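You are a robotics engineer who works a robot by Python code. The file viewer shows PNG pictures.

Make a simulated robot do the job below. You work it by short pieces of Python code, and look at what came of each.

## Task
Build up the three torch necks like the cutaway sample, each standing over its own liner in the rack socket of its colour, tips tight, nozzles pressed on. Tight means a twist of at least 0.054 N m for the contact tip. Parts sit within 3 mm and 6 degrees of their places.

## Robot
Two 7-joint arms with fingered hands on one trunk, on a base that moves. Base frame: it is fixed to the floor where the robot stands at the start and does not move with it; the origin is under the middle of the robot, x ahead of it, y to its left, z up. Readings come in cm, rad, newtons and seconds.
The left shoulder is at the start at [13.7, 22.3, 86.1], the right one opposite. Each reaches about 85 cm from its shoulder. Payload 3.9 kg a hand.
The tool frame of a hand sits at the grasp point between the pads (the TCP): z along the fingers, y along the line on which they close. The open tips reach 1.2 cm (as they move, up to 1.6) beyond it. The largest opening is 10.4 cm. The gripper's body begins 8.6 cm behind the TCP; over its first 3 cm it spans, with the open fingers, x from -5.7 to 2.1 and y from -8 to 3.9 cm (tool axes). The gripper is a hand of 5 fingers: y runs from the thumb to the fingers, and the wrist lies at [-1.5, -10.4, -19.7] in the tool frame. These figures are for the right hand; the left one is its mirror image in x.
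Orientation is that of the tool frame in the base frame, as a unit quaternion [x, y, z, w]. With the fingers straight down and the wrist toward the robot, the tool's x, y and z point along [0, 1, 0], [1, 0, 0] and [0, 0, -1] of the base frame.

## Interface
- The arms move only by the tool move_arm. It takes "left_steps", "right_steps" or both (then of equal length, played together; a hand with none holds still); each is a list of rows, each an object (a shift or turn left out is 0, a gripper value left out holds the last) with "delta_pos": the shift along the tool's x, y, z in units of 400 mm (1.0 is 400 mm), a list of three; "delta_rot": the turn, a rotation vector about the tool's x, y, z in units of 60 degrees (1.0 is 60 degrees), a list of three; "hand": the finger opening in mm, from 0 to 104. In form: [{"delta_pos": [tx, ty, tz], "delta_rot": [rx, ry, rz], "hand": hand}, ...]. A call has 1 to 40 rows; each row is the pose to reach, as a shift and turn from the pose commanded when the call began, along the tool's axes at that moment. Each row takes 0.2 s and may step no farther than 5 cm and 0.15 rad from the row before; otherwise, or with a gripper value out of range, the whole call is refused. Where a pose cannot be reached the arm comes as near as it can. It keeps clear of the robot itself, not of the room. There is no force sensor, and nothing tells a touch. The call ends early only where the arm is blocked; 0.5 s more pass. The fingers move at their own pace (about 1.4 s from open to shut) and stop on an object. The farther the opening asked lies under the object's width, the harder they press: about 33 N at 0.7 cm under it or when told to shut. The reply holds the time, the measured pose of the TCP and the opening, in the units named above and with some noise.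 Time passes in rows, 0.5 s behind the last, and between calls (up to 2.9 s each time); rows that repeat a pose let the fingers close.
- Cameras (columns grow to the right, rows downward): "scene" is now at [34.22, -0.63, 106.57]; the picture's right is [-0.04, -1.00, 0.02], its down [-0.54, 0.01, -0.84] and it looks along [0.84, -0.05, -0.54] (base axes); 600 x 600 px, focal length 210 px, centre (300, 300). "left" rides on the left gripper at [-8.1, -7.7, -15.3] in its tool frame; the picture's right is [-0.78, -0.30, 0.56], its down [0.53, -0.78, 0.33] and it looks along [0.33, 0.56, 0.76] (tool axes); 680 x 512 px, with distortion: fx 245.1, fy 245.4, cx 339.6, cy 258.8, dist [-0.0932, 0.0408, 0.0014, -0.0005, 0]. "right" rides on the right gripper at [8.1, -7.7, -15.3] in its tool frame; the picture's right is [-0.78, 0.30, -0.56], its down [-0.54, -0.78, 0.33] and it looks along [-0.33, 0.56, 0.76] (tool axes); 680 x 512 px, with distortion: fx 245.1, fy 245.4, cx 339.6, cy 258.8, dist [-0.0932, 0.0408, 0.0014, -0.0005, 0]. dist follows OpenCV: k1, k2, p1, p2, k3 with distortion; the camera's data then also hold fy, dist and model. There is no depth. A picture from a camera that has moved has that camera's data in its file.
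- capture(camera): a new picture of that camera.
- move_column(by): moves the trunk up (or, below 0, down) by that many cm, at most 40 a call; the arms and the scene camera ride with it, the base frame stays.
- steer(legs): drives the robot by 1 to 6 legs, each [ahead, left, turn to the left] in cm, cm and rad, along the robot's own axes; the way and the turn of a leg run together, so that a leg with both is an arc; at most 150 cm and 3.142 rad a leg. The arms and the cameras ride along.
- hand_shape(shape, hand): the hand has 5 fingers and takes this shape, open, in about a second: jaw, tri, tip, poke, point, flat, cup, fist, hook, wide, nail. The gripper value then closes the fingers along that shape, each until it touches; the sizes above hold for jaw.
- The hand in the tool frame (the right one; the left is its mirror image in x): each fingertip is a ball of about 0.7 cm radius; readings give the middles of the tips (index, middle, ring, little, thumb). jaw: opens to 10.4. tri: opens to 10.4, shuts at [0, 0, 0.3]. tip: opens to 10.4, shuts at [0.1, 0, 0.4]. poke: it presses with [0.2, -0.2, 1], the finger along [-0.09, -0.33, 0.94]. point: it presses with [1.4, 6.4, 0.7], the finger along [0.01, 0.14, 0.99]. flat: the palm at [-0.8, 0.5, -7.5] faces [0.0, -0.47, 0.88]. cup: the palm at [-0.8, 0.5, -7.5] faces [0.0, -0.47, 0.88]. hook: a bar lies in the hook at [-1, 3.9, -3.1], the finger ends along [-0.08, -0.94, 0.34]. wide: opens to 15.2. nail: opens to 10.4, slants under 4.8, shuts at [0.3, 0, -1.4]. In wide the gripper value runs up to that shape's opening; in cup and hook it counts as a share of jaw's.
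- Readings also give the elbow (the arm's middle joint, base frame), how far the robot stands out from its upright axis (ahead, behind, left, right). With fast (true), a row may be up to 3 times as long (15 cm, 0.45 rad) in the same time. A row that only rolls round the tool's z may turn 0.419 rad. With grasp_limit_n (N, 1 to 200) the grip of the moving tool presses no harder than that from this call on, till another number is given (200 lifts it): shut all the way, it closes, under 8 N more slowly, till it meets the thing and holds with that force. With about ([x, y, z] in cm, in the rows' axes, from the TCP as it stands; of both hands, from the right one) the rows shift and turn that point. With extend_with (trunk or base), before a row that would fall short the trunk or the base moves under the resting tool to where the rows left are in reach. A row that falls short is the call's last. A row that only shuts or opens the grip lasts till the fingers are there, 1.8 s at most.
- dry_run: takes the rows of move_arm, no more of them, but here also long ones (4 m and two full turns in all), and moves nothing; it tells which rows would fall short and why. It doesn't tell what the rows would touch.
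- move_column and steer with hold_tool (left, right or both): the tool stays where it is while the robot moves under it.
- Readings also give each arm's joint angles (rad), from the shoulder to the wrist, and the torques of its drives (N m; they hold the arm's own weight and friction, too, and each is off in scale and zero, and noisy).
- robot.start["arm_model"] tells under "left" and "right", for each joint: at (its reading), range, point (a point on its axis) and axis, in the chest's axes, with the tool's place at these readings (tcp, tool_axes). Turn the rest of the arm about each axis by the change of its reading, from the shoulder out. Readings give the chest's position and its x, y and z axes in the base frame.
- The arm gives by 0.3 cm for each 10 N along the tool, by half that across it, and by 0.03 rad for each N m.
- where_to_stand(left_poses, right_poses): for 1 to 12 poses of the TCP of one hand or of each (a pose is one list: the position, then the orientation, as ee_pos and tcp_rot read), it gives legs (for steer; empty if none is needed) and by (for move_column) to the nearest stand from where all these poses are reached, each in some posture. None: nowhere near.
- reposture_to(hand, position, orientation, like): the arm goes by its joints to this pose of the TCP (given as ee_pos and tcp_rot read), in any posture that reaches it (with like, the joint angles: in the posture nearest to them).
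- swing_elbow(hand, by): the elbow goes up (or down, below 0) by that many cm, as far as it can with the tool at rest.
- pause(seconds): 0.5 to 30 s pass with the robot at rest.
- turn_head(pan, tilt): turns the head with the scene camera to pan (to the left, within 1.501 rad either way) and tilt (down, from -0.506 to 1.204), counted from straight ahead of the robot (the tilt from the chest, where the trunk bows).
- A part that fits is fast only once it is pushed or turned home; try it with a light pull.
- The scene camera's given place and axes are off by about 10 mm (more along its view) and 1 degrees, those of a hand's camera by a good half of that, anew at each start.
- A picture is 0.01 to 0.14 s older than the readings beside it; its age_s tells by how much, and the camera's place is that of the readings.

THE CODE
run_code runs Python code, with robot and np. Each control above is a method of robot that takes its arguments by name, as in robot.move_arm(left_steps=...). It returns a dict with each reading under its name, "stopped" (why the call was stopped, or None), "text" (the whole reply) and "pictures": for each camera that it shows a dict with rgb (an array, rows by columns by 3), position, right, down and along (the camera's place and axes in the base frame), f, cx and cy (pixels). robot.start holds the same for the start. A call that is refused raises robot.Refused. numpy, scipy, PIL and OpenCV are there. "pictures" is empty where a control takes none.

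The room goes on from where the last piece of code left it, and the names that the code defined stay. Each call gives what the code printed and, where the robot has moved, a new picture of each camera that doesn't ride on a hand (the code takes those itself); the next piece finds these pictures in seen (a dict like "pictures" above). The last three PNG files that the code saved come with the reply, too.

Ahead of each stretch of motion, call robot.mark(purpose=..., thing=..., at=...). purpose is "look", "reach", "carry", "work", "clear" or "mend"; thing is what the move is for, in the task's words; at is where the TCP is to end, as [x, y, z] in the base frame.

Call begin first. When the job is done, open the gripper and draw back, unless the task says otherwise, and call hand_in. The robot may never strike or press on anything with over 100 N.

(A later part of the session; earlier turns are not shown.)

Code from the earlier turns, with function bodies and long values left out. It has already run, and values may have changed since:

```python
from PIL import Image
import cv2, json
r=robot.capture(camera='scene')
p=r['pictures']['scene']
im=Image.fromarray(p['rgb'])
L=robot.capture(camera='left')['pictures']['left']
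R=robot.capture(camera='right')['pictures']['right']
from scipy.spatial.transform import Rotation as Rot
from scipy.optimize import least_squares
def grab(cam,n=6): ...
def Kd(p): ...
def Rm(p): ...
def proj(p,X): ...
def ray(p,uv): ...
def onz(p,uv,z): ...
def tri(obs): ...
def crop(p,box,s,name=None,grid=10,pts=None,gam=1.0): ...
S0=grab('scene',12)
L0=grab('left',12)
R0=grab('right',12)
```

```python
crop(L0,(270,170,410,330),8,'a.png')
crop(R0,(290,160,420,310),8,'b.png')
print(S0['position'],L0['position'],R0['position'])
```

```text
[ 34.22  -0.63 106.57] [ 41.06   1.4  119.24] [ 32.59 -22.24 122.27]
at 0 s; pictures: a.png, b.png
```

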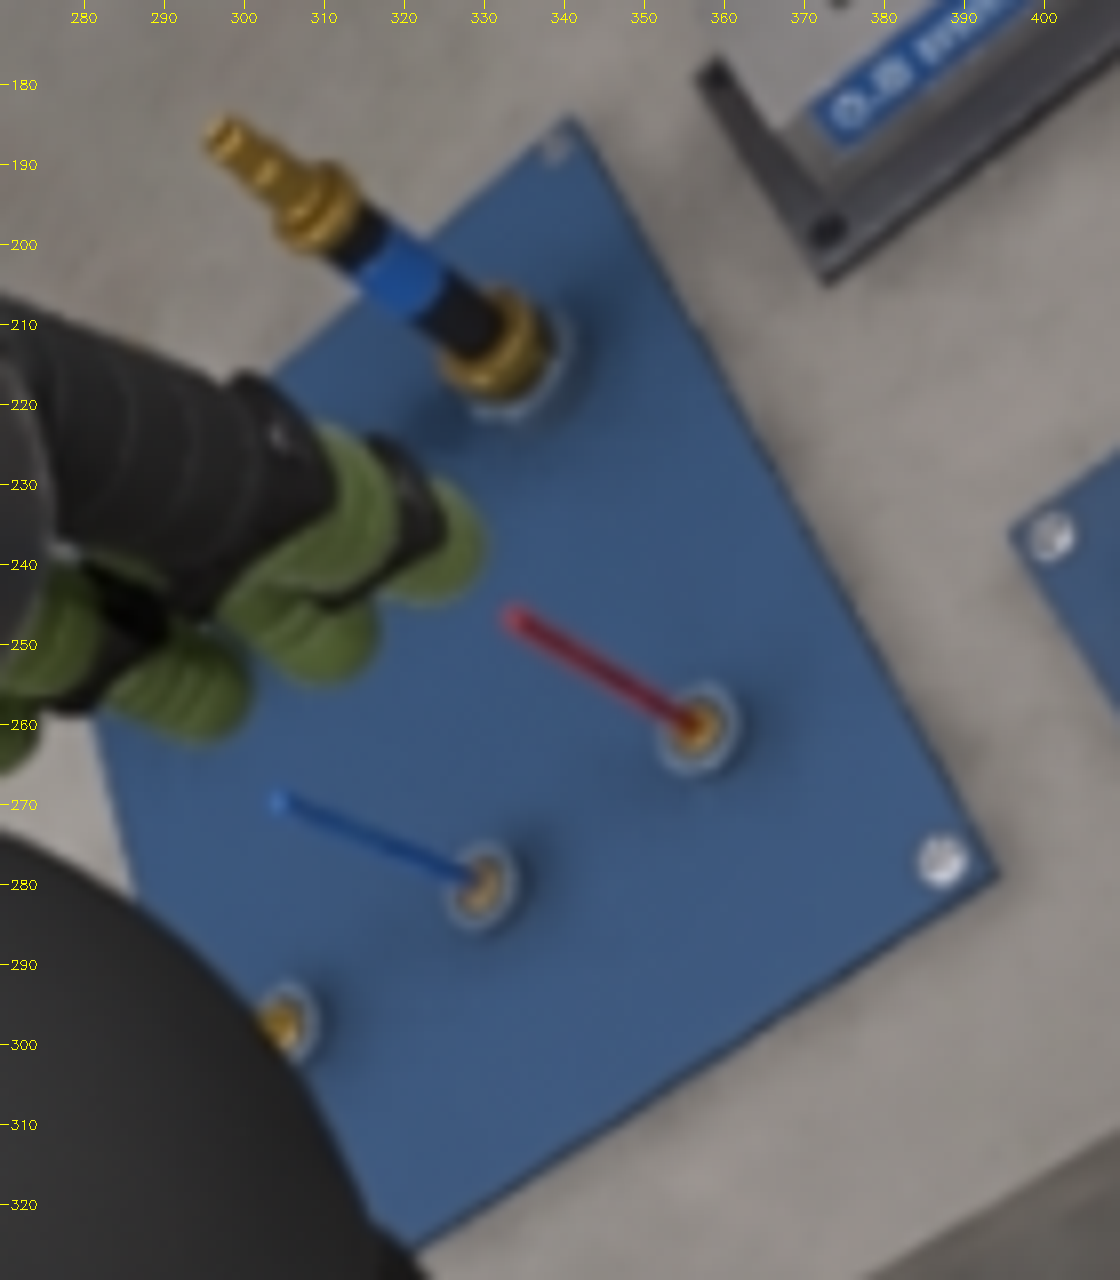

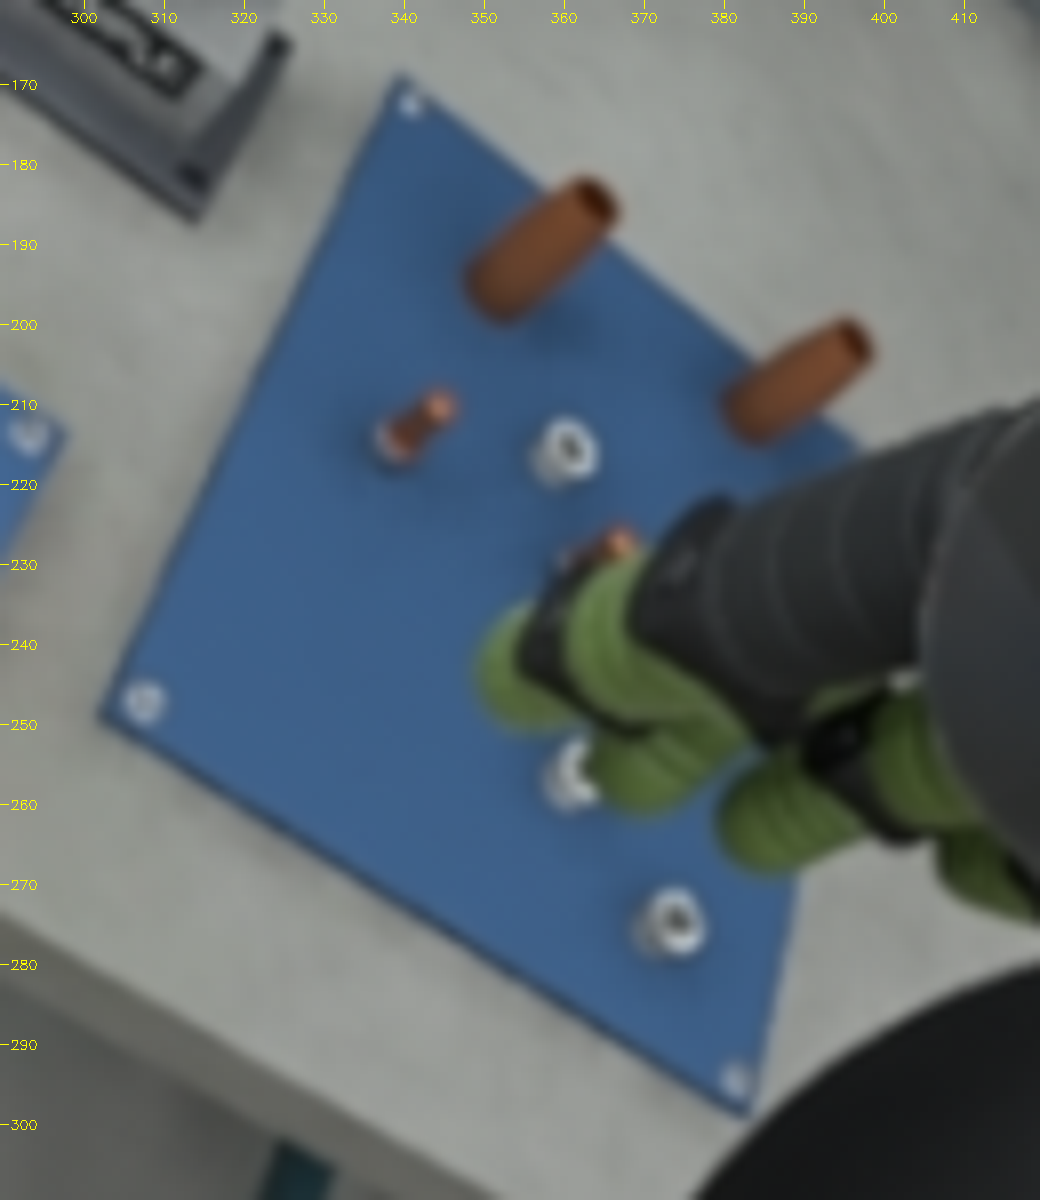

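```python
PIC={'S0':S0,'L0':L0,'R0':R0}
OBS=[]
def add(pn,org,s,d,sig=0.5):
    for k,(X,Y) in d.items(): OBS.append((pn,k,np.array([org[0]+X/s-.5,org[1]+Y/s-.5]),sig))
add('S0',(230,262),8,dict(mFL=(148,567),mNL=(109,777),mFR=(1497,523),mNR=(1662,709),sB=(342,136),sR=(613,134),sY=(878,132),g1=(254,620),g2=(512,611),g3=(765,602),b1=(997,608),b2=(1258,591),b3=(1421,578),kNL=(179,300),kNR=(1301,279)))
add('S0',(40,228),8,dict(lFR=(1567,428),lNR=(1336,1022),lNL=(150,1072),ltY=(397,520),ltB=(788,514),ltR=(1157,507),lbY=(568,822),lbB=(912,811),lbR=(1242,799),ntB=(1307,91)))
add('S0',(385,252),8,dict(rFL=(80,227),rFR=(634,218),rNL=(637,746),rNR=(1487,711),n1=(358,142),n2=(601,102),t1=(476,347),t2=(711,343),d1=(527,335),d3=(1224,601)))
add('L0',(340,0),5,dict(mFL=(306,1184),mNL=(394,1318),mFR=(1239,523),mNR=(1488,606),sB=(184,825),sR=(350,688),sY=(530,539),g1=(402,1191),g2=(543,1093),g3=(693,988),b1=(857,897),b2=(1050,754),b3=(1189,651),kNL=(167,994),kNR=(940,382),rFL=(885,181)))
add('L0',(270,170),8,dict(lFR=(556,149),lNR=(941,860),ltR=(513,619),ltB=(277,801),lbR=(698,727),lbB=(482,886),lbY=(282,1025),ntB=(220,134)))
add('R0',(0,0),4,dict(mFL=(548,436),mNL=(428,505),mFR=(1174,857),mNR=(1127,944),sB=(850,309),sR=(991,419),sY=(1121,518),g1=(558,493),g2=(688,579),g3=(807,657),b1=(897,727),b2=(1017,797),b3=(1088,840),kNL=(709,326),kNR=(1256,728),lFR=(724,184),lNR=(254,372),lbR=(268,209)))
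add('R0',(290,160),8,dict(rFL=(411,104),rNL=(144,702),rNR=(736,1080),n1=(597,200),n2=(855,341),t1=(441,404),t2=(620,541),d1=(570,448),d3=(677,920)))
CAL={'scene':np.zeros(6),'left':np.zeros(6),'right':np.zeros(6)}
def cor(p,c=None):
    c=CAL[p['cam']] if c is None else c
    M=Rm(p);q=dict(p)
    q['position']=p['position']+M.T@c[:3]
    M2=(M.T@Rot.from_rotvec(c[3:]).as_matrix()).T
    q['right'],q['down'],q['along']=M2
    return q
LEVEL=[['mFL','mNL','mFR','mNR','lFR','lNR','lNL','rFL','rFR','rNL','rNR'],['sB','sR','sY'],['g1','g2','g3'],['b1','b2','b3'],['kNL','kNR'],['lbY','lbB','lbR'],['n1','n2'],['t1','t2'],['d1','d3'],['ltY','ltB','ltR']]
PT={}
def BA(verbose=True):
    names=sorted({o[1] for o in OBS})
    for n in names:
        if n not in PT:
            ob=[(cor(PIC[o[0]]),o[2]) for o in OBS if o[1]==n]
            PT[n]=tri(ob)[0] if len(ob)>1 else onz(ob[0][0],ob[0][1],80)
    cams=['scene','left','right'];idx={n:i for i,n in enumerate(names)}
    pics=sorted({o[0] for o in OBS})
    grp={pn:(np.array([idx[o[1]] for o in OBS if o[0]==pn]),np.array([o[2] for o in OBS if o[0]==pn]),np.array([o[3] for o in OBS if o[0]==pn])) for pn in pics}
    x0=np.concatenate([CAL[c] for c in cams]+[PT[n] for n in names])
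    pri={'scene':np.array([.6,.6,1.0,.012,.012,.012]),'left':np.array([.35,.35,.55,.007,.007,.007])};pri['right']=pri['left']
    def f(x):
        C={c:x[6*i:6*i+6] for i,c in enumerate(cams)};P=x[18:].reshape(-1,3);r=[]
        for pn in pics:
            ii,uv,sg=grp[pn];p=PIC[pn]
            r.append(((proj(cor(p,C[p['cam']]),P[ii])-uv)/sg[:,None]).ravel())
        for c in cams:r.append(C[c]/pri[c])
        for g in LEVEL:
            z=np.array([P[idx[n],2] for n in g if n in idx])
            if len(z)>1:r.append((z-z.mean())/0.03)
        return np.concatenate(r)
    s=least_squares(f,x0,loss='soft_l1',f_scale=2)
    for i,c in enumerate(cams):CAL[c]=s.x[6*i:6*i+6]
    for n in names:PT[n]=s.x[18:].reshape(-1,3)[idx[n]]
    cov=np.linalg.pinv(s.jac.T@s.jac);sd=np.sqrt(np.diag(cov))
    if verbose:
        for i,c in enumerate(cams):print(c,CAL[c],sd[6*i:6*i+6])
        for n in names:print(n,PT[n].round(2),sd[18:].reshape(-1,3)[idx[n]].round(2),[(o[0],(proj(cor(PIC[o[0]]),PT[n])[0]-o[2]).round(1).tolist()) for o in OBS if o[1]==n and np.abs(proj(cor(PIC[o[0]]),PT[n])[0]-o[2]).max()>0.8])
    print('cost',s.cost,len(OBS))
BA()
```

```text
scene [ 0.465  0.105  1.079  0.017  0.013 -0.004] [0.317 0.363 0.394 0.005 0.005 0.004]
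left [-0.065  0.16  -0.132 -0.008 -0.005  0.008] [0.309 0.272 0.389 0.005 0.005 0.005]
right [ 0.024 -0.088 -0.07   0.002  0.002 -0.002] [0.315 0.296 0.365 0.005 0.005 0.005]
b1 [ 61.71 -12.65  82.04] [0.66 0.3  0.83] []
b2 [ 62.24 -18.66  82.04] [0.67 0.35 0.83] []
b3 [ 62.58 -22.48  82.04] [0.68 0.4  0.84] []
d1 [ 77.6  -41.14  81.71] [1.05 0.78 0.88] []
d3 [ 64.53 -49.78  81.71] [0.79 0.94 0.88] []
g1 [62.    3.18 81.7 ] [0.67 0.4  0.84] []
g2 [62.17 -2.26 81.7 ] [0.67 0.33 0.84] []
g3 [62.37 -7.74 81.7 ] [0.67 0.3  0.84] []
kNL [76.44  6.78 80.8 ] [0.97 0.49 0.89] []
kNR [ 77.63 -26.71  80.8 ] [1.   0.51 0.89] []
lFR [85.94 12.47 80.59] [1.18 0.6  0.88] []
lNL [58.8  32.9  80.59] [0.66 0.98 0.87] []
lNR [59.54 11.56 80.59] [0.64 0.53 0.87] []
lbB [65.22 22.31 81.42] [0.78 0.76 0.88] []
lbR [65.55 15.34 81.42] [0.77 0.62 0.88] []
lbY [65.03 29.37 81.42] [0.78 0.92 0.88] []
ltB [65.34 22.4  88.89] [0.77 0.75 0.74] []
ltR [65.58 15.41 88.89] [0.76 0.61 0.74] []
ltY [65.05 29.43 88.89] [0.81 0.93 0.74] []
mFL [65.04  5.93 80.59] [0.74 0.45 0.87] []
mFR [ 66.11 -26.61  80.59] [0.76 0.47 0.87] []
mNL [58.71  5.7  80.59] [0.62 0.43 0.87] []
mNR [ 59.84 -26.82  80.59] [0.64 0.46 0.87] []
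n1 [ 82.55 -37.12  85.95] [1.15 0.7  0.82] []
n2 [ 86.07 -47.85  85.95] [1.25 0.94 0.82] []
ntB [78.58 15.8  93.7 ] [1.09 0.65 0.68] []
rFL [ 87.55 -31.76  80.59] [1.22 0.61 0.87] []
rFR [ 88.27 -53.17  80.59] [1.32 1.1  0.87] []
rNL [ 61.07 -32.68  80.59] [0.68 0.57 0.87] []
rNR [ 61.76 -54.13  80.6 ] [0.73 1.01 0.87] []
sB [80.23  2.26 84.14] [1.03 0.43 0.82] []
sR [80.47 -5.79 84.14] [1.03 0.36 0.82] []
sY [ 80.78 -13.88  84.14] [1.04 0.36 0.82] []
t1 [ 73.39 -35.86  83.72] [0.93 0.65 0.84] []
t2 [ 73.56 -42.87  83.72] [0.95 0.8  0.84] []
cost 10.84184540441882 86
at 0 s; pictures: none, as the robot has not moved
```

```python
def onaxis(p,uv,xy):
    v=ray(p,uv);o=p['position'];t=((np.array(xy)-o[:2])@v[:2])/(v[:2]@v[:2]);X=o+t*v
    n=np.array([-v[1],v[0]]);n/=np.linalg.norm(n)
    return round(X[2],2),round(float((X[:2]-xy)@n),2)
def U(org,s,X,Y): return np.array([org[0]+X/s-.5,org[1]+Y/s-.5])
s0=cor(S0);l0=cor(L0);r0=cor(R0)
ax=PT['sY']+(PT['sY']-PT['sB'])/2;print(ax)
for nm,a,b in [('collar',(173,790),(312,798)),('body',(213,720),(300,728)),('band lo',(230,660),(322,668)),('band hi',(247,562),(340,568)),('flange',(254,485),(375,492)),('green',(256,460),(383,465)),('black',(288,410),(385,415)),('white lo',(297,378),(388,382)),('white hi',(305,315),(398,318)),('tip',(338,250),(397,254)),('tiptop',(355,185),(403,187)),('noz top',(335,157),(436,165))]:
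    print(nm,onaxis(s0,U((350,205),11,*a),ax[:2]),onaxis(s0,U((350,205),11,*b),ax[:2]))
print('blue neck')
xy=PT['ntB'][:2]
for nm,a,b in [('cup top',(1320,512),(1460,505)),('base',(1335,495),(1442,492)),('collar',(1326,462),(1440,455)),('body',(1338,420),(1412,415)),('band lo',(1322,365),(1398,360)),('band hi',(1308,290),(1386,287)),('flange',(1285,222),(1383,218)),('step',(1298,175),(1350,172)),('stud',(1285,110),(1335,108)),('top',(1290,85),(1325,83))]:
    print(nm,onaxis(s0,U((40,228),8,*a),xy),onaxis(s0,U((40,228),8,*b),xy))
print('liner')
xy=PT['lbR'][:2]
for nm,a,b in [('cup',(1188,812),(1302,795)),('brass',(1212,805),(1275,797)),('rod',(1185,650),(1215,640))]:
    print(nm,onaxis(s0,U((40,228),8,*a),xy),onaxis(s0,U((40,228),8,*b),xy))
print('ring',[onaxis(s0,U((230,262),8,*a),PT['g2'][:2]) for a in [(453,613),(572,609),(476,612),(549,610)]])
print('black',[onaxis(s0,U((230,262),8,*a),PT['b1'][:2]) for a in [(951,603),(1044,612),(964,604),(1031,610),(945,652),(1036,660)]])
print('diff',[onaxis(s0,U((385,252),8,*a),PT['d3'][:2]) for a in [(1172,585),(1278,617),(1153,625),(1255,650)]])
print('tip',[onaxis(s0,U((385,252),8,*a),PT['t1'][:2]) for a in [(452,345),(495,352),(433,385),(482,395),(418,408),(476,420),(403,430),(474,440)]])
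print('noz',[onaxis(s0,U((385,252),8,*a),PT['n1'][:2]) for a in [(325,133),(391,149),(285,205),(378,222),(257,285),(343,303)]])
for nm,uv,z in [('n3',U((385,252),8,861,198),PT['n1'][2]),('t3',U((385,252),8,940,338),PT['t1'][2]),('d2',U((385,252),8,955,540),PT['d1'][2]),('ntR',U((40,228),8,710,85),PT['ntB'][2]),('ntY',U((40,228),8,1014,87),PT['ntB'][2])]:
    PT[nm]=onz(s0,uv,z);print(nm,PT[nm])
print('edge',onz(s0,(100,408),80.3),onz(s0,(500,382),80.3),'back',onz(s0,(300,243),80.3))
```

```text
[ 81.054 -21.957  84.135]
collar (np.float64(84.25), 1.46) (np.float64(84.65), -1.48)
body (np.float64(86.05), 0.94) (np.float64(86.2), -0.89)
band lo (np.float64(87.47), 0.86) (np.float64(87.63), -1.04)
band hi (np.float64(89.68), 0.95) (np.float64(89.84), -0.91)
flange (np.float64(91.33), 1.15) (np.float64(91.53), -1.23)
green (np.float64(91.85), 1.21) (np.float64(92.1), -1.25)
black (np.float64(92.95), 0.8) (np.float64(93.1), -1.06)
white lo (np.float64(93.61), 0.77) (np.float64(93.75), -0.97)
white hi (np.float64(94.86), 0.88) (np.float64(95.01), -0.87)
tip (np.float64(96.16), 0.53) (np.float64(96.21), -0.57)
tiptop (np.float64(97.39), 0.49) (np.float64(97.44), -0.39)
noz top (np.float64(97.87), 0.97) (np.float64(97.9), -0.88)
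blue neck
cup top (np.float64(81.96), 1.91) (np.float64(81.44), -1.81)
base (np.float64(82.4), 1.43) (np.float64(81.95), -1.39)
collar (np.float64(83.46), 1.47) (np.float64(83.14), -1.53)
body (np.float64(84.66), 0.93) (np.float64(84.49), -0.99)
band lo (np.float64(86.35), 1.02) (np.float64(86.2), -0.91)
band hi (np.float64(88.51), 0.96) (np.float64(88.34), -0.97)
flange (np.float64(90.41), 1.14) (np.float64(90.25), -1.22)
step (np.float64(91.6), 0.6) (np.float64(91.55), -0.64)
stud (np.float64(93.28), 0.57) (np.float64(93.22), -0.59)
top (np.float64(93.88), 0.34) (np.float64(93.87), -0.48)
liner
cup (np.float64(81.54), 1.12) (np.float64(81.13), -1.16)
brass (np.float64(81.53), 0.63) (np.float64(81.26), -0.62)
rod (np.float64(85.56), 0.27) (np.float64(85.62), -0.32)
ring [(np.float64(81.66), 1.24), (np.float64(81.83), -1.3), (np.float64(81.66), 0.75), (np.float64(81.76), -0.81)]
black [(np.float64(81.87), 0.96), (np.float64(82.26), -0.94), (np.float64(81.92), 0.69), (np.float64(82.21), -0.68), (np.float64(80.47), 0.88), (np.float64(80.92), -1.01)]
diff [(np.float64(81.63), 0.91), (np.float64(81.87), -0.89), (np.float64(80.48), 0.74), (np.float64(80.89), -0.95)]
tip [(np.float64(83.57), 0.54), (np.float64(83.73), -0.45), (np.float64(82.25), 0.57), (np.float64(82.4), -0.6), (np.float64(81.44), 0.67), (np.float64(81.63), -0.72), (np.float64(80.64), 0.79), (np.float64(81.03), -0.88)]
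noz [(np.float64(85.97), 0.93), (np.float64(85.93), -0.96), (np.float64(83.34), 1.3), (np.float64(83.52), -1.37), (np.float64(80.39), 1.26), (np.float64(80.55), -1.3)]
n3 [ 78.5   -50.489  85.952]
t3 [ 73.924 -50.037  83.719]
d2 [ 67.084 -45.217  81.712]
ntR [78.211 29.915 93.698]
ntY [78.499 22.866 93.698]
edge [51.379 21.823 80.3  ] [ 53.539 -32.682  80.3  ] back [122.727  -6.692  80.3  ]
at 0 s; pictures: none, as the robot has not moved
```

```python
RD=np.array([[0,1,0],[1,0,0],[0,0,-1.]])  # columns: tool axes in base
def Rz(a):return Rot.from_euler('z',a,degrees=True).as_matrix()
def ori(yaw=0): return Rz(yaw)@RD
def pose(p,yaw=0): return [float(v) for v in p]+[float(v) for v in Rot.from_matrix(ori(yaw)).as_quat()]
Lp=[pose((65,29.4,88)),pose((65.5,15.4,88)),pose((78.3,29.9,93)),pose((80.8,-13.9,104),-20),pose((80.2,2.3,104),-20),pose((80.8,-13.9,88),-20),pose((62,3,82)),pose((62,-7.7,82))]
Rp=[pose((86,-47.8,85)),pose((64.5,-49.8,82)),pose((80.2,2.3,103),20),pose((80.2,2.3,96),80),pose((80.2,2.3,96),-20),pose((80.8,-13.9,96),-30),pose((62,-12.6,82))]
for kw in (dict(left_poses=Lp),dict(right_poses=Rp),dict(left_poses=Lp,right_poses=Rp)):
    r=robot.where_to_stand(**kw);print(r['text'] if isinstance(r,dict) and 'text' in r else r)
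for z in (10,20,30): print(z,onz(l0,(560,397),z),onz(r0,(60,350),z))
print(tri([(l0,(529,500)),(r0,(30,492))]))
```

```text
legs: [[22.5, -15.0, 0.0]]
by: 20.0
legs: [[30.0, -7.5, 0.0]]
by: 20.0
legs: [[30.0, -7.5, 0.0]]
by: 30.0
10 [26.279 -3.582 10.   ] [25.719  5.482 10.   ]
20 [27.615 -3.117 20.   ] [26.334  3.02  20.   ]
30 [28.95  -2.653 30.   ] [26.949  0.557 30.   ]
(array([102.262, -36.705, 332.377]), [array([ -9.8, -15.3]), array([-20.5,  24.8])])
at 0 s; pictures: scene
```

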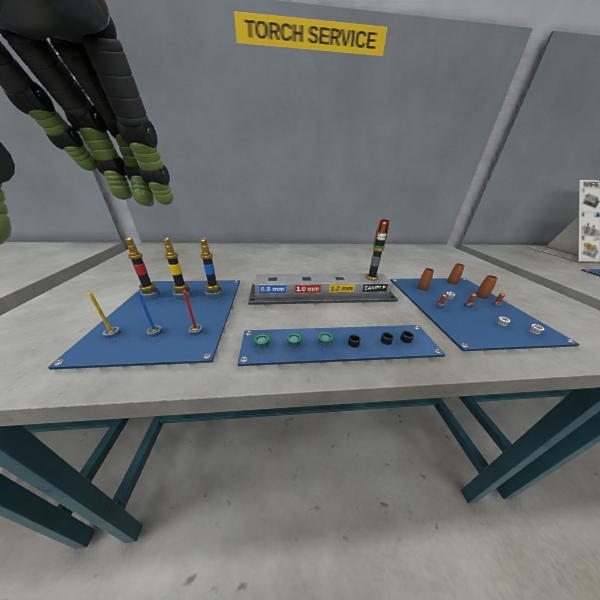

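```python
for nm,uv in dict(legL=(128,540),legL2=(85,546),legR=(473,501),legR2=(510,498)).items(): print(nm,onz(s0,uv,0))
for z in (10,20,30): print('bar',z,onz(s0,(160,420),z),onz(s0,(440,402),z))
AM=robot.start['arm_model']
def fk(h,q,full=False):
    m=AM[h];T=np.eye(4);pts=[];axs=[]
    for i in range(7):
        a=np.array(m['axis'][i]);a/=np.linalg.norm(a);p=np.array(m['point'][i])
        pts.append(T[:3,:3]@p+T[:3,3]);axs.append(T[:3,:3]@a)
        R=Rot.from_rotvec(a*(q[i]-m['at'][i])).as_matrix();Ti=np.eye(4);Ti[:3,:3]=R;Ti[:3,3]=p-R@p;T=T@Ti
    P=T[:3,:3]@np.array(m['tcp'])+T[:3,3];R=T[:3,:3]@np.array(m['tool_axes']).T
    return (P,R,np.array(pts),np.array(axs)) if full else (P,R)
def ik(h,P,R,cp,cR,q0=None,w=0.02):
    Pc=cR.T@(np.array(P)-cp);Rc=cR.T@R;rg=np.array(AM[h]['range']);mid=rg.mean(1);hw=(rg[:,1]-rg[:,0])/2
    def f(q):
        p,r=fk(h,q);return np.concatenate([(p-Pc),20*Rot.from_matrix(Rc.T@r).as_rotvec(),w*10*((q-mid)/hw)**3])
    q0=np.clip(AM[h]['at'] if q0 is None else q0,rg[:,0]+.02,rg[:,1]-.02)
    s=least_squares(f,q0,bounds=(rg[:,0],rg[:,1]),max_nfev=60)
    e=np.linalg.norm(s.fun[:6]);return s.x,e,np.min(np.minimum(s.x-rg[:,0],rg[:,1]-s.x))
def Ry(a):return Rot.from_euler('y',a,degrees=True).as_matrix()
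for cp,pit in [((38,-7.5,108),10),((36,-7.5,118),0),((40,-7.5,118),10)]:
    print(cp,pit)
    for h,P in [('left',(65,29.4,88)),('left',(78,30,93)),('left',(80.8,-13.9,104)),('left',(80.2,2.3,88)),('left',(62,-7.7,82)),('right',(86,-47.8,85)),('right',(62,-12.6,82)),('right',(80.2,2.3,97)),('right',(80.8,-13.9,97))]:
        out=[];q=None
        for yaw in (range(-120,61,30) if h=='left' else range(-60,121,30)):
            q,e,m=ik(h,P,ori(yaw),np.array(cp),Ry(pit));out.append(f"{yaw}:{m:.2f}" if e<.2 else f"{yaw}:--  ")
        print('  ',h,P,' '.join(out))
```

```text
legL [55.615 51.416  0.   ]
legL2 [54.934 64.306  0.   ]
legR [ 59.668 -72.659   0.   ]
legR2 [ 59.847 -88.065   0.   ]
bar 10 [89.643 55.017 10.   ] [ 93.802 -77.585  10.   ]
bar 20 [83.952 49.161 20.   ] [ 87.677 -69.616  20.   ]
bar 30 [78.26  43.305 30.   ] [ 81.551 -61.646  30.   ]
(38, -7.5, 108) 10
   left (65, 29.4, 88) -120:0.47 -90:0.43 -60:0.27 -30:0.09 0:--   30:--   60:--  
   left (78, 30, 93) -120:0.19 -90:0.43 -60:0.67 -30:0.45 0:0.28 30:0.21 60:0.13
   left (80.8, -13.9, 104) -120:0.47 -90:0.69 -60:0.75 -30:0.66 0:0.49 30:0.33 60:0.16
   left (80.2, 2.3, 88) -120:0.57 -90:0.62 -60:0.41 -30:0.26 0:0.24 30:0.35 60:0.35
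   left (62, -7.7, 82) -120:0.26 -90:0.08 -60:--   -30:--   0:0.02 30:0.00 60:--  
   right (86, -47.8, 85) -60:0.36 -30:0.51 0:0.58 30:0.77 60:0.72 90:0.44 120:0.19
   right (62, -12.6, 82) -60:--   -30:--   0:--   30:--   60:--   90:0.00 120:0.06
   right (80.2, 2.3, 97) -60:--   -30:--   0:--   30:--   60:--   90:--   120:--  
   right (80.8, -13.9, 97) -60:--   -30:--   0:0.00 30:0.09 60:0.15 90:0.12 120:0.00
(36, -7.5, 118) 0
   left (65, 29.4, 88) -120:0.55 -90:0.53 -60:0.38 -30:0.19 0:0.02 30:--   60:--  
   left (78, 30, 93) -120:0.34 -90:0.58 -60:0.73 -30:0.51 0:0.33 30:0.27 60:0.29
   left (80.8, -13.9, 104) -120:0.57 -90:0.74 -60:0.70 -30:0.62 0:0.54 30:0.34 60:0.19
   left (80.2, 2.3, 88) -120:0.64 -90:0.75 -60:0.54 -30:0.39 0:0.36 30:0.35 60:0.31
   left (62, -7.7, 82) -120:0.46 -90:0.28 -60:0.15 -30:0.12 0:0.11 30:0.09 60:--  
   right (86, -47.8, 85) -60:0.00 -30:0.67 0:0.74 30:0.93 60:0.79 90:0.51 120:0.25
   right (62, -12.6, 82) -60:--   -30:--   0:--   30:--   60:0.08 90:0.22 120:0.39
   right (80.2, 2.3, 97) -60:--   -30:--   0:--   30:--   60:--   90:--   120:--  
   right (80.8, -13.9, 97) -60:--   -30:--   0:--   30:0.00 60:0.05 90:0.00 120:--  
(40, -7.5, 118) 10
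   left (65, 29.4, 88) -120:0.50 -90:0.42 -60:0.28 -30:0.11 0:--   30:--   60:--  
   left (78, 30, 93) -120:0.36 -90:0.61 -60:0.60 -30:0.39 0:0.21 30:0.14 60:0.20
   left (80.8, -13.9, 104) -120:0.62 -90:0.75 -60:0.56 -30:0.49 0:0.52 30:0.34 60:0.19
   left (80.2, 2.3, 88) -120:0.68 -90:0.58 -60:0.38 -30:0.25 0:0.23 30:0.31 60:0.19
   left (62, -7.7, 82) -120:0.33 -90:0.16 -60:0.05 -30:0.04 0:0.04 30:0.00 60:--  
   right (86, -47.8, 85) -60:0.22 -30:0.52 0:0.59 30:0.78 60:0.83 90:0.56 120:0.32
   right (62, -12.6, 82) -60:--   -30:--   0:--   30:--   60:--   90:0.09 120:0.26
   right (80.2, 2.3, 97) -60:--   -30:--   0:--   30:--   60:--   90:--   120:--  
   right (80.8, -13.9, 97) -60:--   -30:--   0:--   30:0.06 60:0.12 90:0.11 120:0.01
at 0 s; pictures: none, as the robot has not moved
```

```python
rng=np.random.default_rng(0)
def ikall(h,P,R,cp,cR,n=25):
    rg=np.array(AM[h]['range']);sol=[]
    for _ in range(n):
        q,e,m=ik(h,P,R,cp,cR,rng.uniform(rg[:,0],rg[:,1]))
        if e<.2 and not any(np.abs(q-s[0]).max()<.3 for s in sol): sol.append((q,m))
    return sorted(sol,key=lambda s:-s[1])
cp=np.array((36,-7.5,115));cR=Ry(3)
for h,P,yaw in [('left',(80.2,-5.8,90),-30),('left',(65,22,88),-30),('right',(80.2,-5.8,97),30),('right',(73,-43,84),30),('right',(62,-18,82),30),('right',(62,-18,82),60)]:
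    print(h,P,yaw)
    for q,m in ikall(h,P,ori(yaw),cp,cR):
        _,_,pts,_=fk(h,q,True);print('   ',q,round(m,2),'elbow',(cR@pts[3]+cp).round(0))
```

```text
left (80.2, -5.8, 90) -30
    [ 1.622  0.556 -1.745  2.077  0.886 -1.116  1.191] 0.44 elbow [ 69.  30. 114.]
    [ 1.332  0.559 -1.424  2.077  0.816 -1.315  1.005] 0.44 elbow [ 67.  31. 107.]
    [ 1.021  0.469 -1.076  2.077  0.693 -1.526  0.78 ] 0.44 elbow [65. 28. 99.]
    [ 1.616  0.557 -1.739  2.077 -2.257  1.12  -1.955] 0.44 elbow [ 69.  31. 114.]
left (65, 22, 88) -30
right (80.2, -5.8, 97) 30
    [ 1.627  0.461 -1.513  2.033  1.032 -1.309  1.112] 0.48 elbow [ 70. -43. 115.]
    [ 1.817  0.453 -1.718  2.033 -2.042  1.148 -1.935] 0.48 elbow [ 70. -42. 120.]
right (73, -43, 84) 30
    [-0.391  2.023 -0.288  2.143 -2.248  0.094 -2.412] 0.37 elbow [ 47. -59. 127.]
    [-0.139  1.779 -0.365  2.144  1.32  -0.351  0.167] 0.37 elbow [ 43. -62. 120.]
    [ 0.381  1.659 -0.792  2.144  1.331 -0.495  0.079] 0.37 elbow [ 41. -62. 117.]
    [-0.399  2.035 -0.288  2.144  0.801 -0.085  0.83 ] 0.37 elbow [ 48. -59. 127.]
    [-0.498  2.201 -0.314  2.143  2.037  0.135 -0.315] 0.36 elbow [ 51. -57. 130.]
    [ 1.905 -0.132  2.239  2.144 -1.09  -1.438 -2.63 ] 0.27 elbow [ 71. -27. 123.]
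    [ 1.989 -0.061  2.317  2.144  2.007  1.332  0.458] 0.25 elbow [ 71. -29. 125.]
    [-0.117  0.711  0.379  2.144 -2.062  1.46   2.799] 0.2 elbow [ 38. -52.  91.]
    [-0.692  2.566 -0.43   2.139 -1.345 -0.537 -3.002] 0.0 elbow [ 59. -48. 134.]
right (62, -18, 82) 30
right (62, -18, 82) 60
at 0 s; pictures: none, as the robot has not moved
```

```python
Q0=np.array([1.2,.5,-1.2,1.9,.8,-1.3,1.0])
W=[('left',(65,29.4,88),-30),('left',(65.5,15.4,88),-30),('left',(78,30,93),-30),('left',(80.8,-13.9,105),-30),('left',(80.2,2.3,88),-30),('left',(62,-7.7,82),-30),('left',(62,3,82),-30),('right',(86,-47.8,85),30),('right',(64.5,-49.8,82),30),('right',(62,-22,82),30),('right',(80.2,2.3,104),30),('right',(80.2,2.3,97),-30),('right',(80.2,2.3,97),100),('right',(80.8,-13.9,97),-30),('right',(80.8,-13.9,97),100)]
for cp,pit in [((26,-8,108),12),((30,-8,108),12),((26,-8,113),6),((30,-8,113),6),((26,-8,118),0),((30,-8,118),0),((30,-8,118),10),((33,-8,122),0)]:
    out=[]
    for h,P,yaw in W:
        q,e,m=ik(h,P,ori(yaw),np.array(cp),Ry(pit),Q0,w=0.005);out.append(f"{m:.2f}" if e<.2 else " -- ")
    print(cp,pit,' '.join(out))
```

```text
(26, -8, 108) 12 0.40 0.18 0.68 0.48 0.72 0.20 0.06 0.80 0.52 0.05 0.45 0.21 0.39 0.23 0.50
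(30, -8, 108) 12 0.29 0.05 0.73 0.40 0.56 0.09  --  0.77 0.41  --  0.43 0.24 0.49 0.28 0.55
(26, -8, 113) 6 0.41 0.19 0.73 0.63 0.73 0.25 0.12 0.90 0.56 0.10 0.51 0.22 0.42 0.46 0.56
(30, -8, 113) 6 0.30 0.06 0.71 0.59 0.57 0.14 0.00 0.94 0.46  --  0.55 0.24 0.51 0.44 0.61
(26, -8, 118) 0 0.46 0.24 0.81 0.65 0.77 0.34 0.21 1.01 0.64 0.20 0.54 0.23 0.42 0.45 0.65
(30, -8, 118) 0 0.35 0.11 0.72 0.69 0.61 0.23 0.10 1.05 0.54 0.08 0.57 0.25 0.52 0.42 0.71
(30, -8, 118) 10 0.34 0.11 0.72 0.57 0.61 0.22 0.08 1.02 0.53 0.07 0.57 0.24 0.52 0.38 0.66
(33, -8, 122) 0 0.33 0.09 0.65 0.70 0.55 0.26 0.12 1.10 0.55 0.11 0.59 0.24 0.57 0.39 0.75
at 0 s; pictures: none, as the robot has not moved
```

```python
def show(r,keys=None):
    print('stopped:',r['stopped'],'t',r['time_s'])
    for k in keys or ['left_ee_pos','left_tcp_rot','left_width','left_joint angles','right_ee_pos','right_tcp_rot','right_width','right_joint angles','chest position','chest axes','robot x, y, heading']:
        print(' ',k,r.get(k))
robot.mark(purpose='reach',thing='yellow liner',at=[65,29.4,97])
r=robot.move_column(by=30,hold_tool='left')
print(r['text'])
```

```text
time_s: 5.1
left_ee_pos: [48.72, 9.54, 103.97]
left_tcp_rot: [0.708, 0.707, 0.0, -0.001]
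left_width: 10.35
left_shape: jaw
left_fingertips: [[-0.57, 5.76, 0.29], [1.09, 5.84, 0.38], [2.81, 6.04, 0.02], [4.24, 5.72, -1.85], [-0.02, -5.86, 0.19]]
left_joint angles: [1.763, 0.625, -1.684, 1.96, 1.061, -1.372, 1.407]
left_joint torques: [17.03, -0.83, 7.44, -0.95, -0.56, 0.2, -0.08]
left_elbow: [29.06, 39.68, 125.52]
right_ee_pos: [40.16, -30.36, 136.97]
right_tcp_rot: [0.707, 0.707, 0.003, 0.0]
right_width: 10.38
right_shape: jaw
right_fingertips: [[0.64, 5.82, 0.33], [-0.96, 5.9, 0.42], [-2.84, 5.91, -0.01], [-4.29, 5.75, -1.88], [-0.03, -5.94, 0.15]]
right_joint angles: [-0.033, 2.377, 0.625, 1.616, 2.164, -1.328, 0.483]
right_joint torques: [7.57, 7.78, 4.57, -4.11, -0.4, 0.67, -0.07]
right_elbow: [4.47, -44.04, 145.29]
trunk travel left (down, up): [-32.5, 6.6]
robot x, y, heading: [-0.35, 0.41, 0.005]
stands out: [56.3, 35.3, 46.3, 52.2]
chest position: [-2.28, -0.07, 120.81]
chest axes: [[0.9998, 0.0, -0.0188], [0.0, 1.0, 0.0007], [0.0188, -0.0007, 0.9998]]
head pan, tilt: [-0.051, 0.094]
at 5 s; pictures: scene
```

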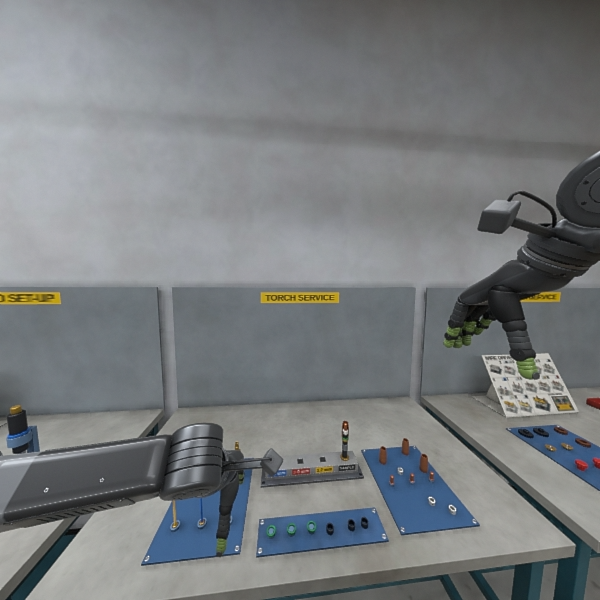

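```python
r=robot.steer(legs=[[30,-8.5,0]])
show(r)
r=robot.turn_head(pan=0.0,tilt=0.95)
print(r['text'])
S1=grab('scene',10);L1=grab('left',10);R1=grab('right',10)
Image.fromarray(np.hstack([L1['rgb'],R1['rgb']]).astype(np.uint8)).save('c.png')
```

```text
stopped: None t 7.8
  left_ee_pos [78.89, 1.06, 103.98]
  left_tcp_rot [0.706, 0.708, -0.001, -0.001]
  left_width 10.35
  left_joint angles [1.763, 0.625, -1.684, 1.958, 1.061, -1.372, 1.407]
  right_ee_pos [70.7, -38.82, 137.1]
  right_tcp_rot [0.705, 0.709, 0.0, -0.002]
  right_width 10.38
  right_joint angles [-0.038, 2.381, 0.627, 1.604, 2.169, -1.335, 0.478]
  chest position [27.9, -8.74, 120.85]
  chest axes [[0.9998, 0.0034, -0.0195], [-0.0034, 1.0, 0.001], [0.0195, -0.0009, 0.9998]]
  robot x, y, heading [30.07, -8.63, 0.006]
time_s: 9.4
left_ee_pos: [78.84, 1.09, 104.0]
left_tcp_rot: [0.706, 0.708, -0.001, 0.0]
left_width: 10.35
left_shape: jaw
left_fingertips: [[-0.57, 5.76, 0.29], [1.09, 5.84, 0.38], [2.81, 6.04, 0.02], [4.24, 5.72, -1.85], [-0.02, -5.86, 0.19]]
left_joint angles: [1.763, 0.627, -1.684, 1.96, 1.061, -1.372, 1.407]
left_joint torques: [16.56, -1.49, 7.22, -1.09, -0.62, 0.27, -0.04]
left_elbow: [58.75, 31.38, 125.36]
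right_ee_pos: [70.54, -38.66, 137.07]
right_tcp_rot: [0.705, 0.709, 0.001, -0.002]
right_width: 10.38
right_shape: jaw
right_fingertips: [[0.64, 5.82, 0.33], [-0.96, 5.9, 0.42], [-2.84, 5.91, -0.01], [-4.29, 5.75, -1.88], [-0.03, -5.94, 0.15]]
right_joint angles: [-0.037, 2.381, 0.627, 1.606, 2.169, -1.335, 0.478]
right_joint torques: [7.0, 8.03, 4.44, -3.75, -0.41, 0.68, -0.05]
right_elbow: [34.91, -52.53, 145.33]
trunk travel left (down, up): [-32.4, 6.8]
robot x, y, heading: [30.07, -8.63, 0.006]
stands out: [56.3, 35.3, 46.3, 52.1]
chest position: [27.76, -8.68, 120.91]
chest axes: [[0.9998, 0.0034, -0.0187], [-0.0034, 1.0, 0.0007], [0.0187, -0.0006, 0.9998]]
head pan, tilt: [0.0, 0.948]
at 9 s; pictures: scene, c.png
```

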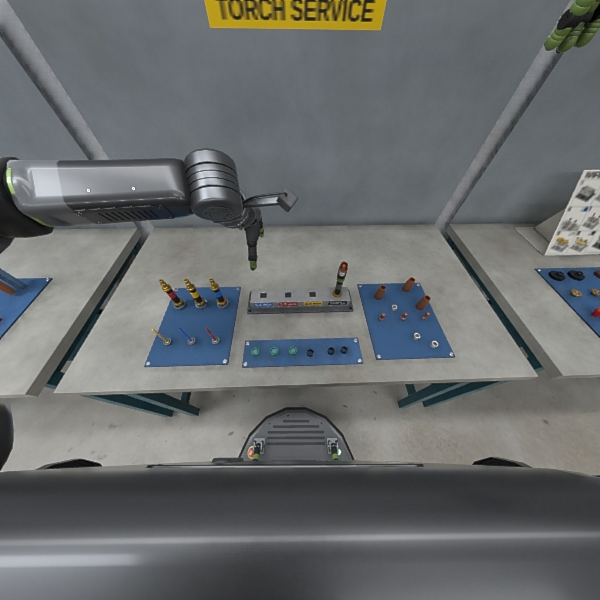

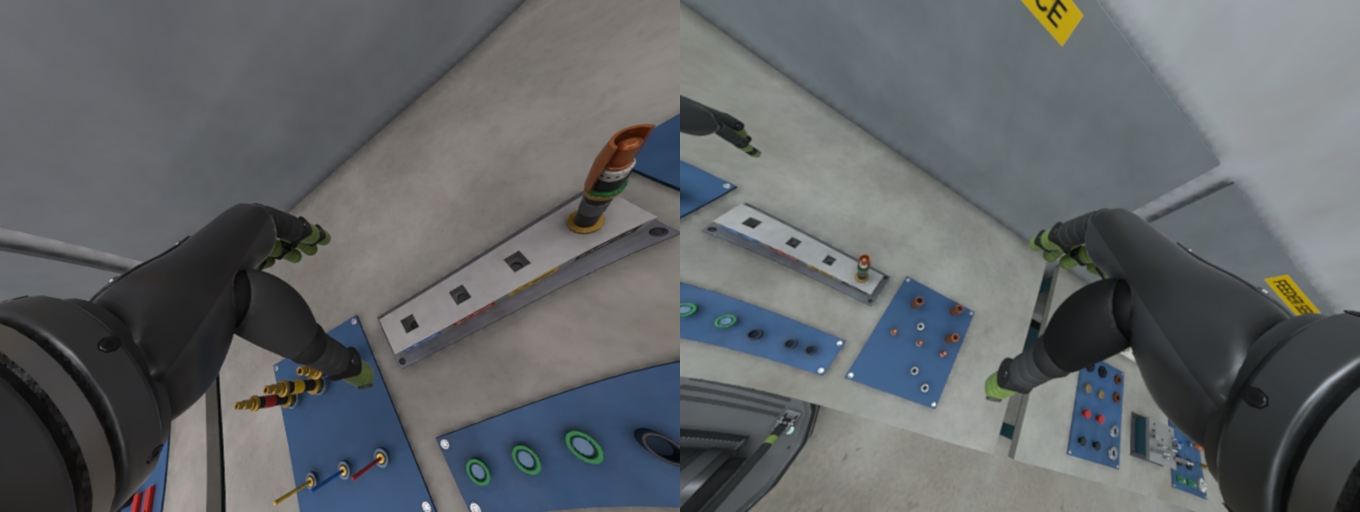

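```python
def P_(p,names=None): 
    q=cor(p);return [proj(q,PT[n])[0] for n in (names or PT) if (PT[n]-q['position'])@q['along']>1]
crop(L1,(370,200,560,380),8,'a.png',pts=P_(L1))
crop(L1,(225,305,450,512),7,'b.png',pts=P_(L1))
crop(L1,(550,110,680,260),9,'c.png',pts=P_(L1))
```

```text
at 9 s; pictures: a.png, b.png, c.png
```

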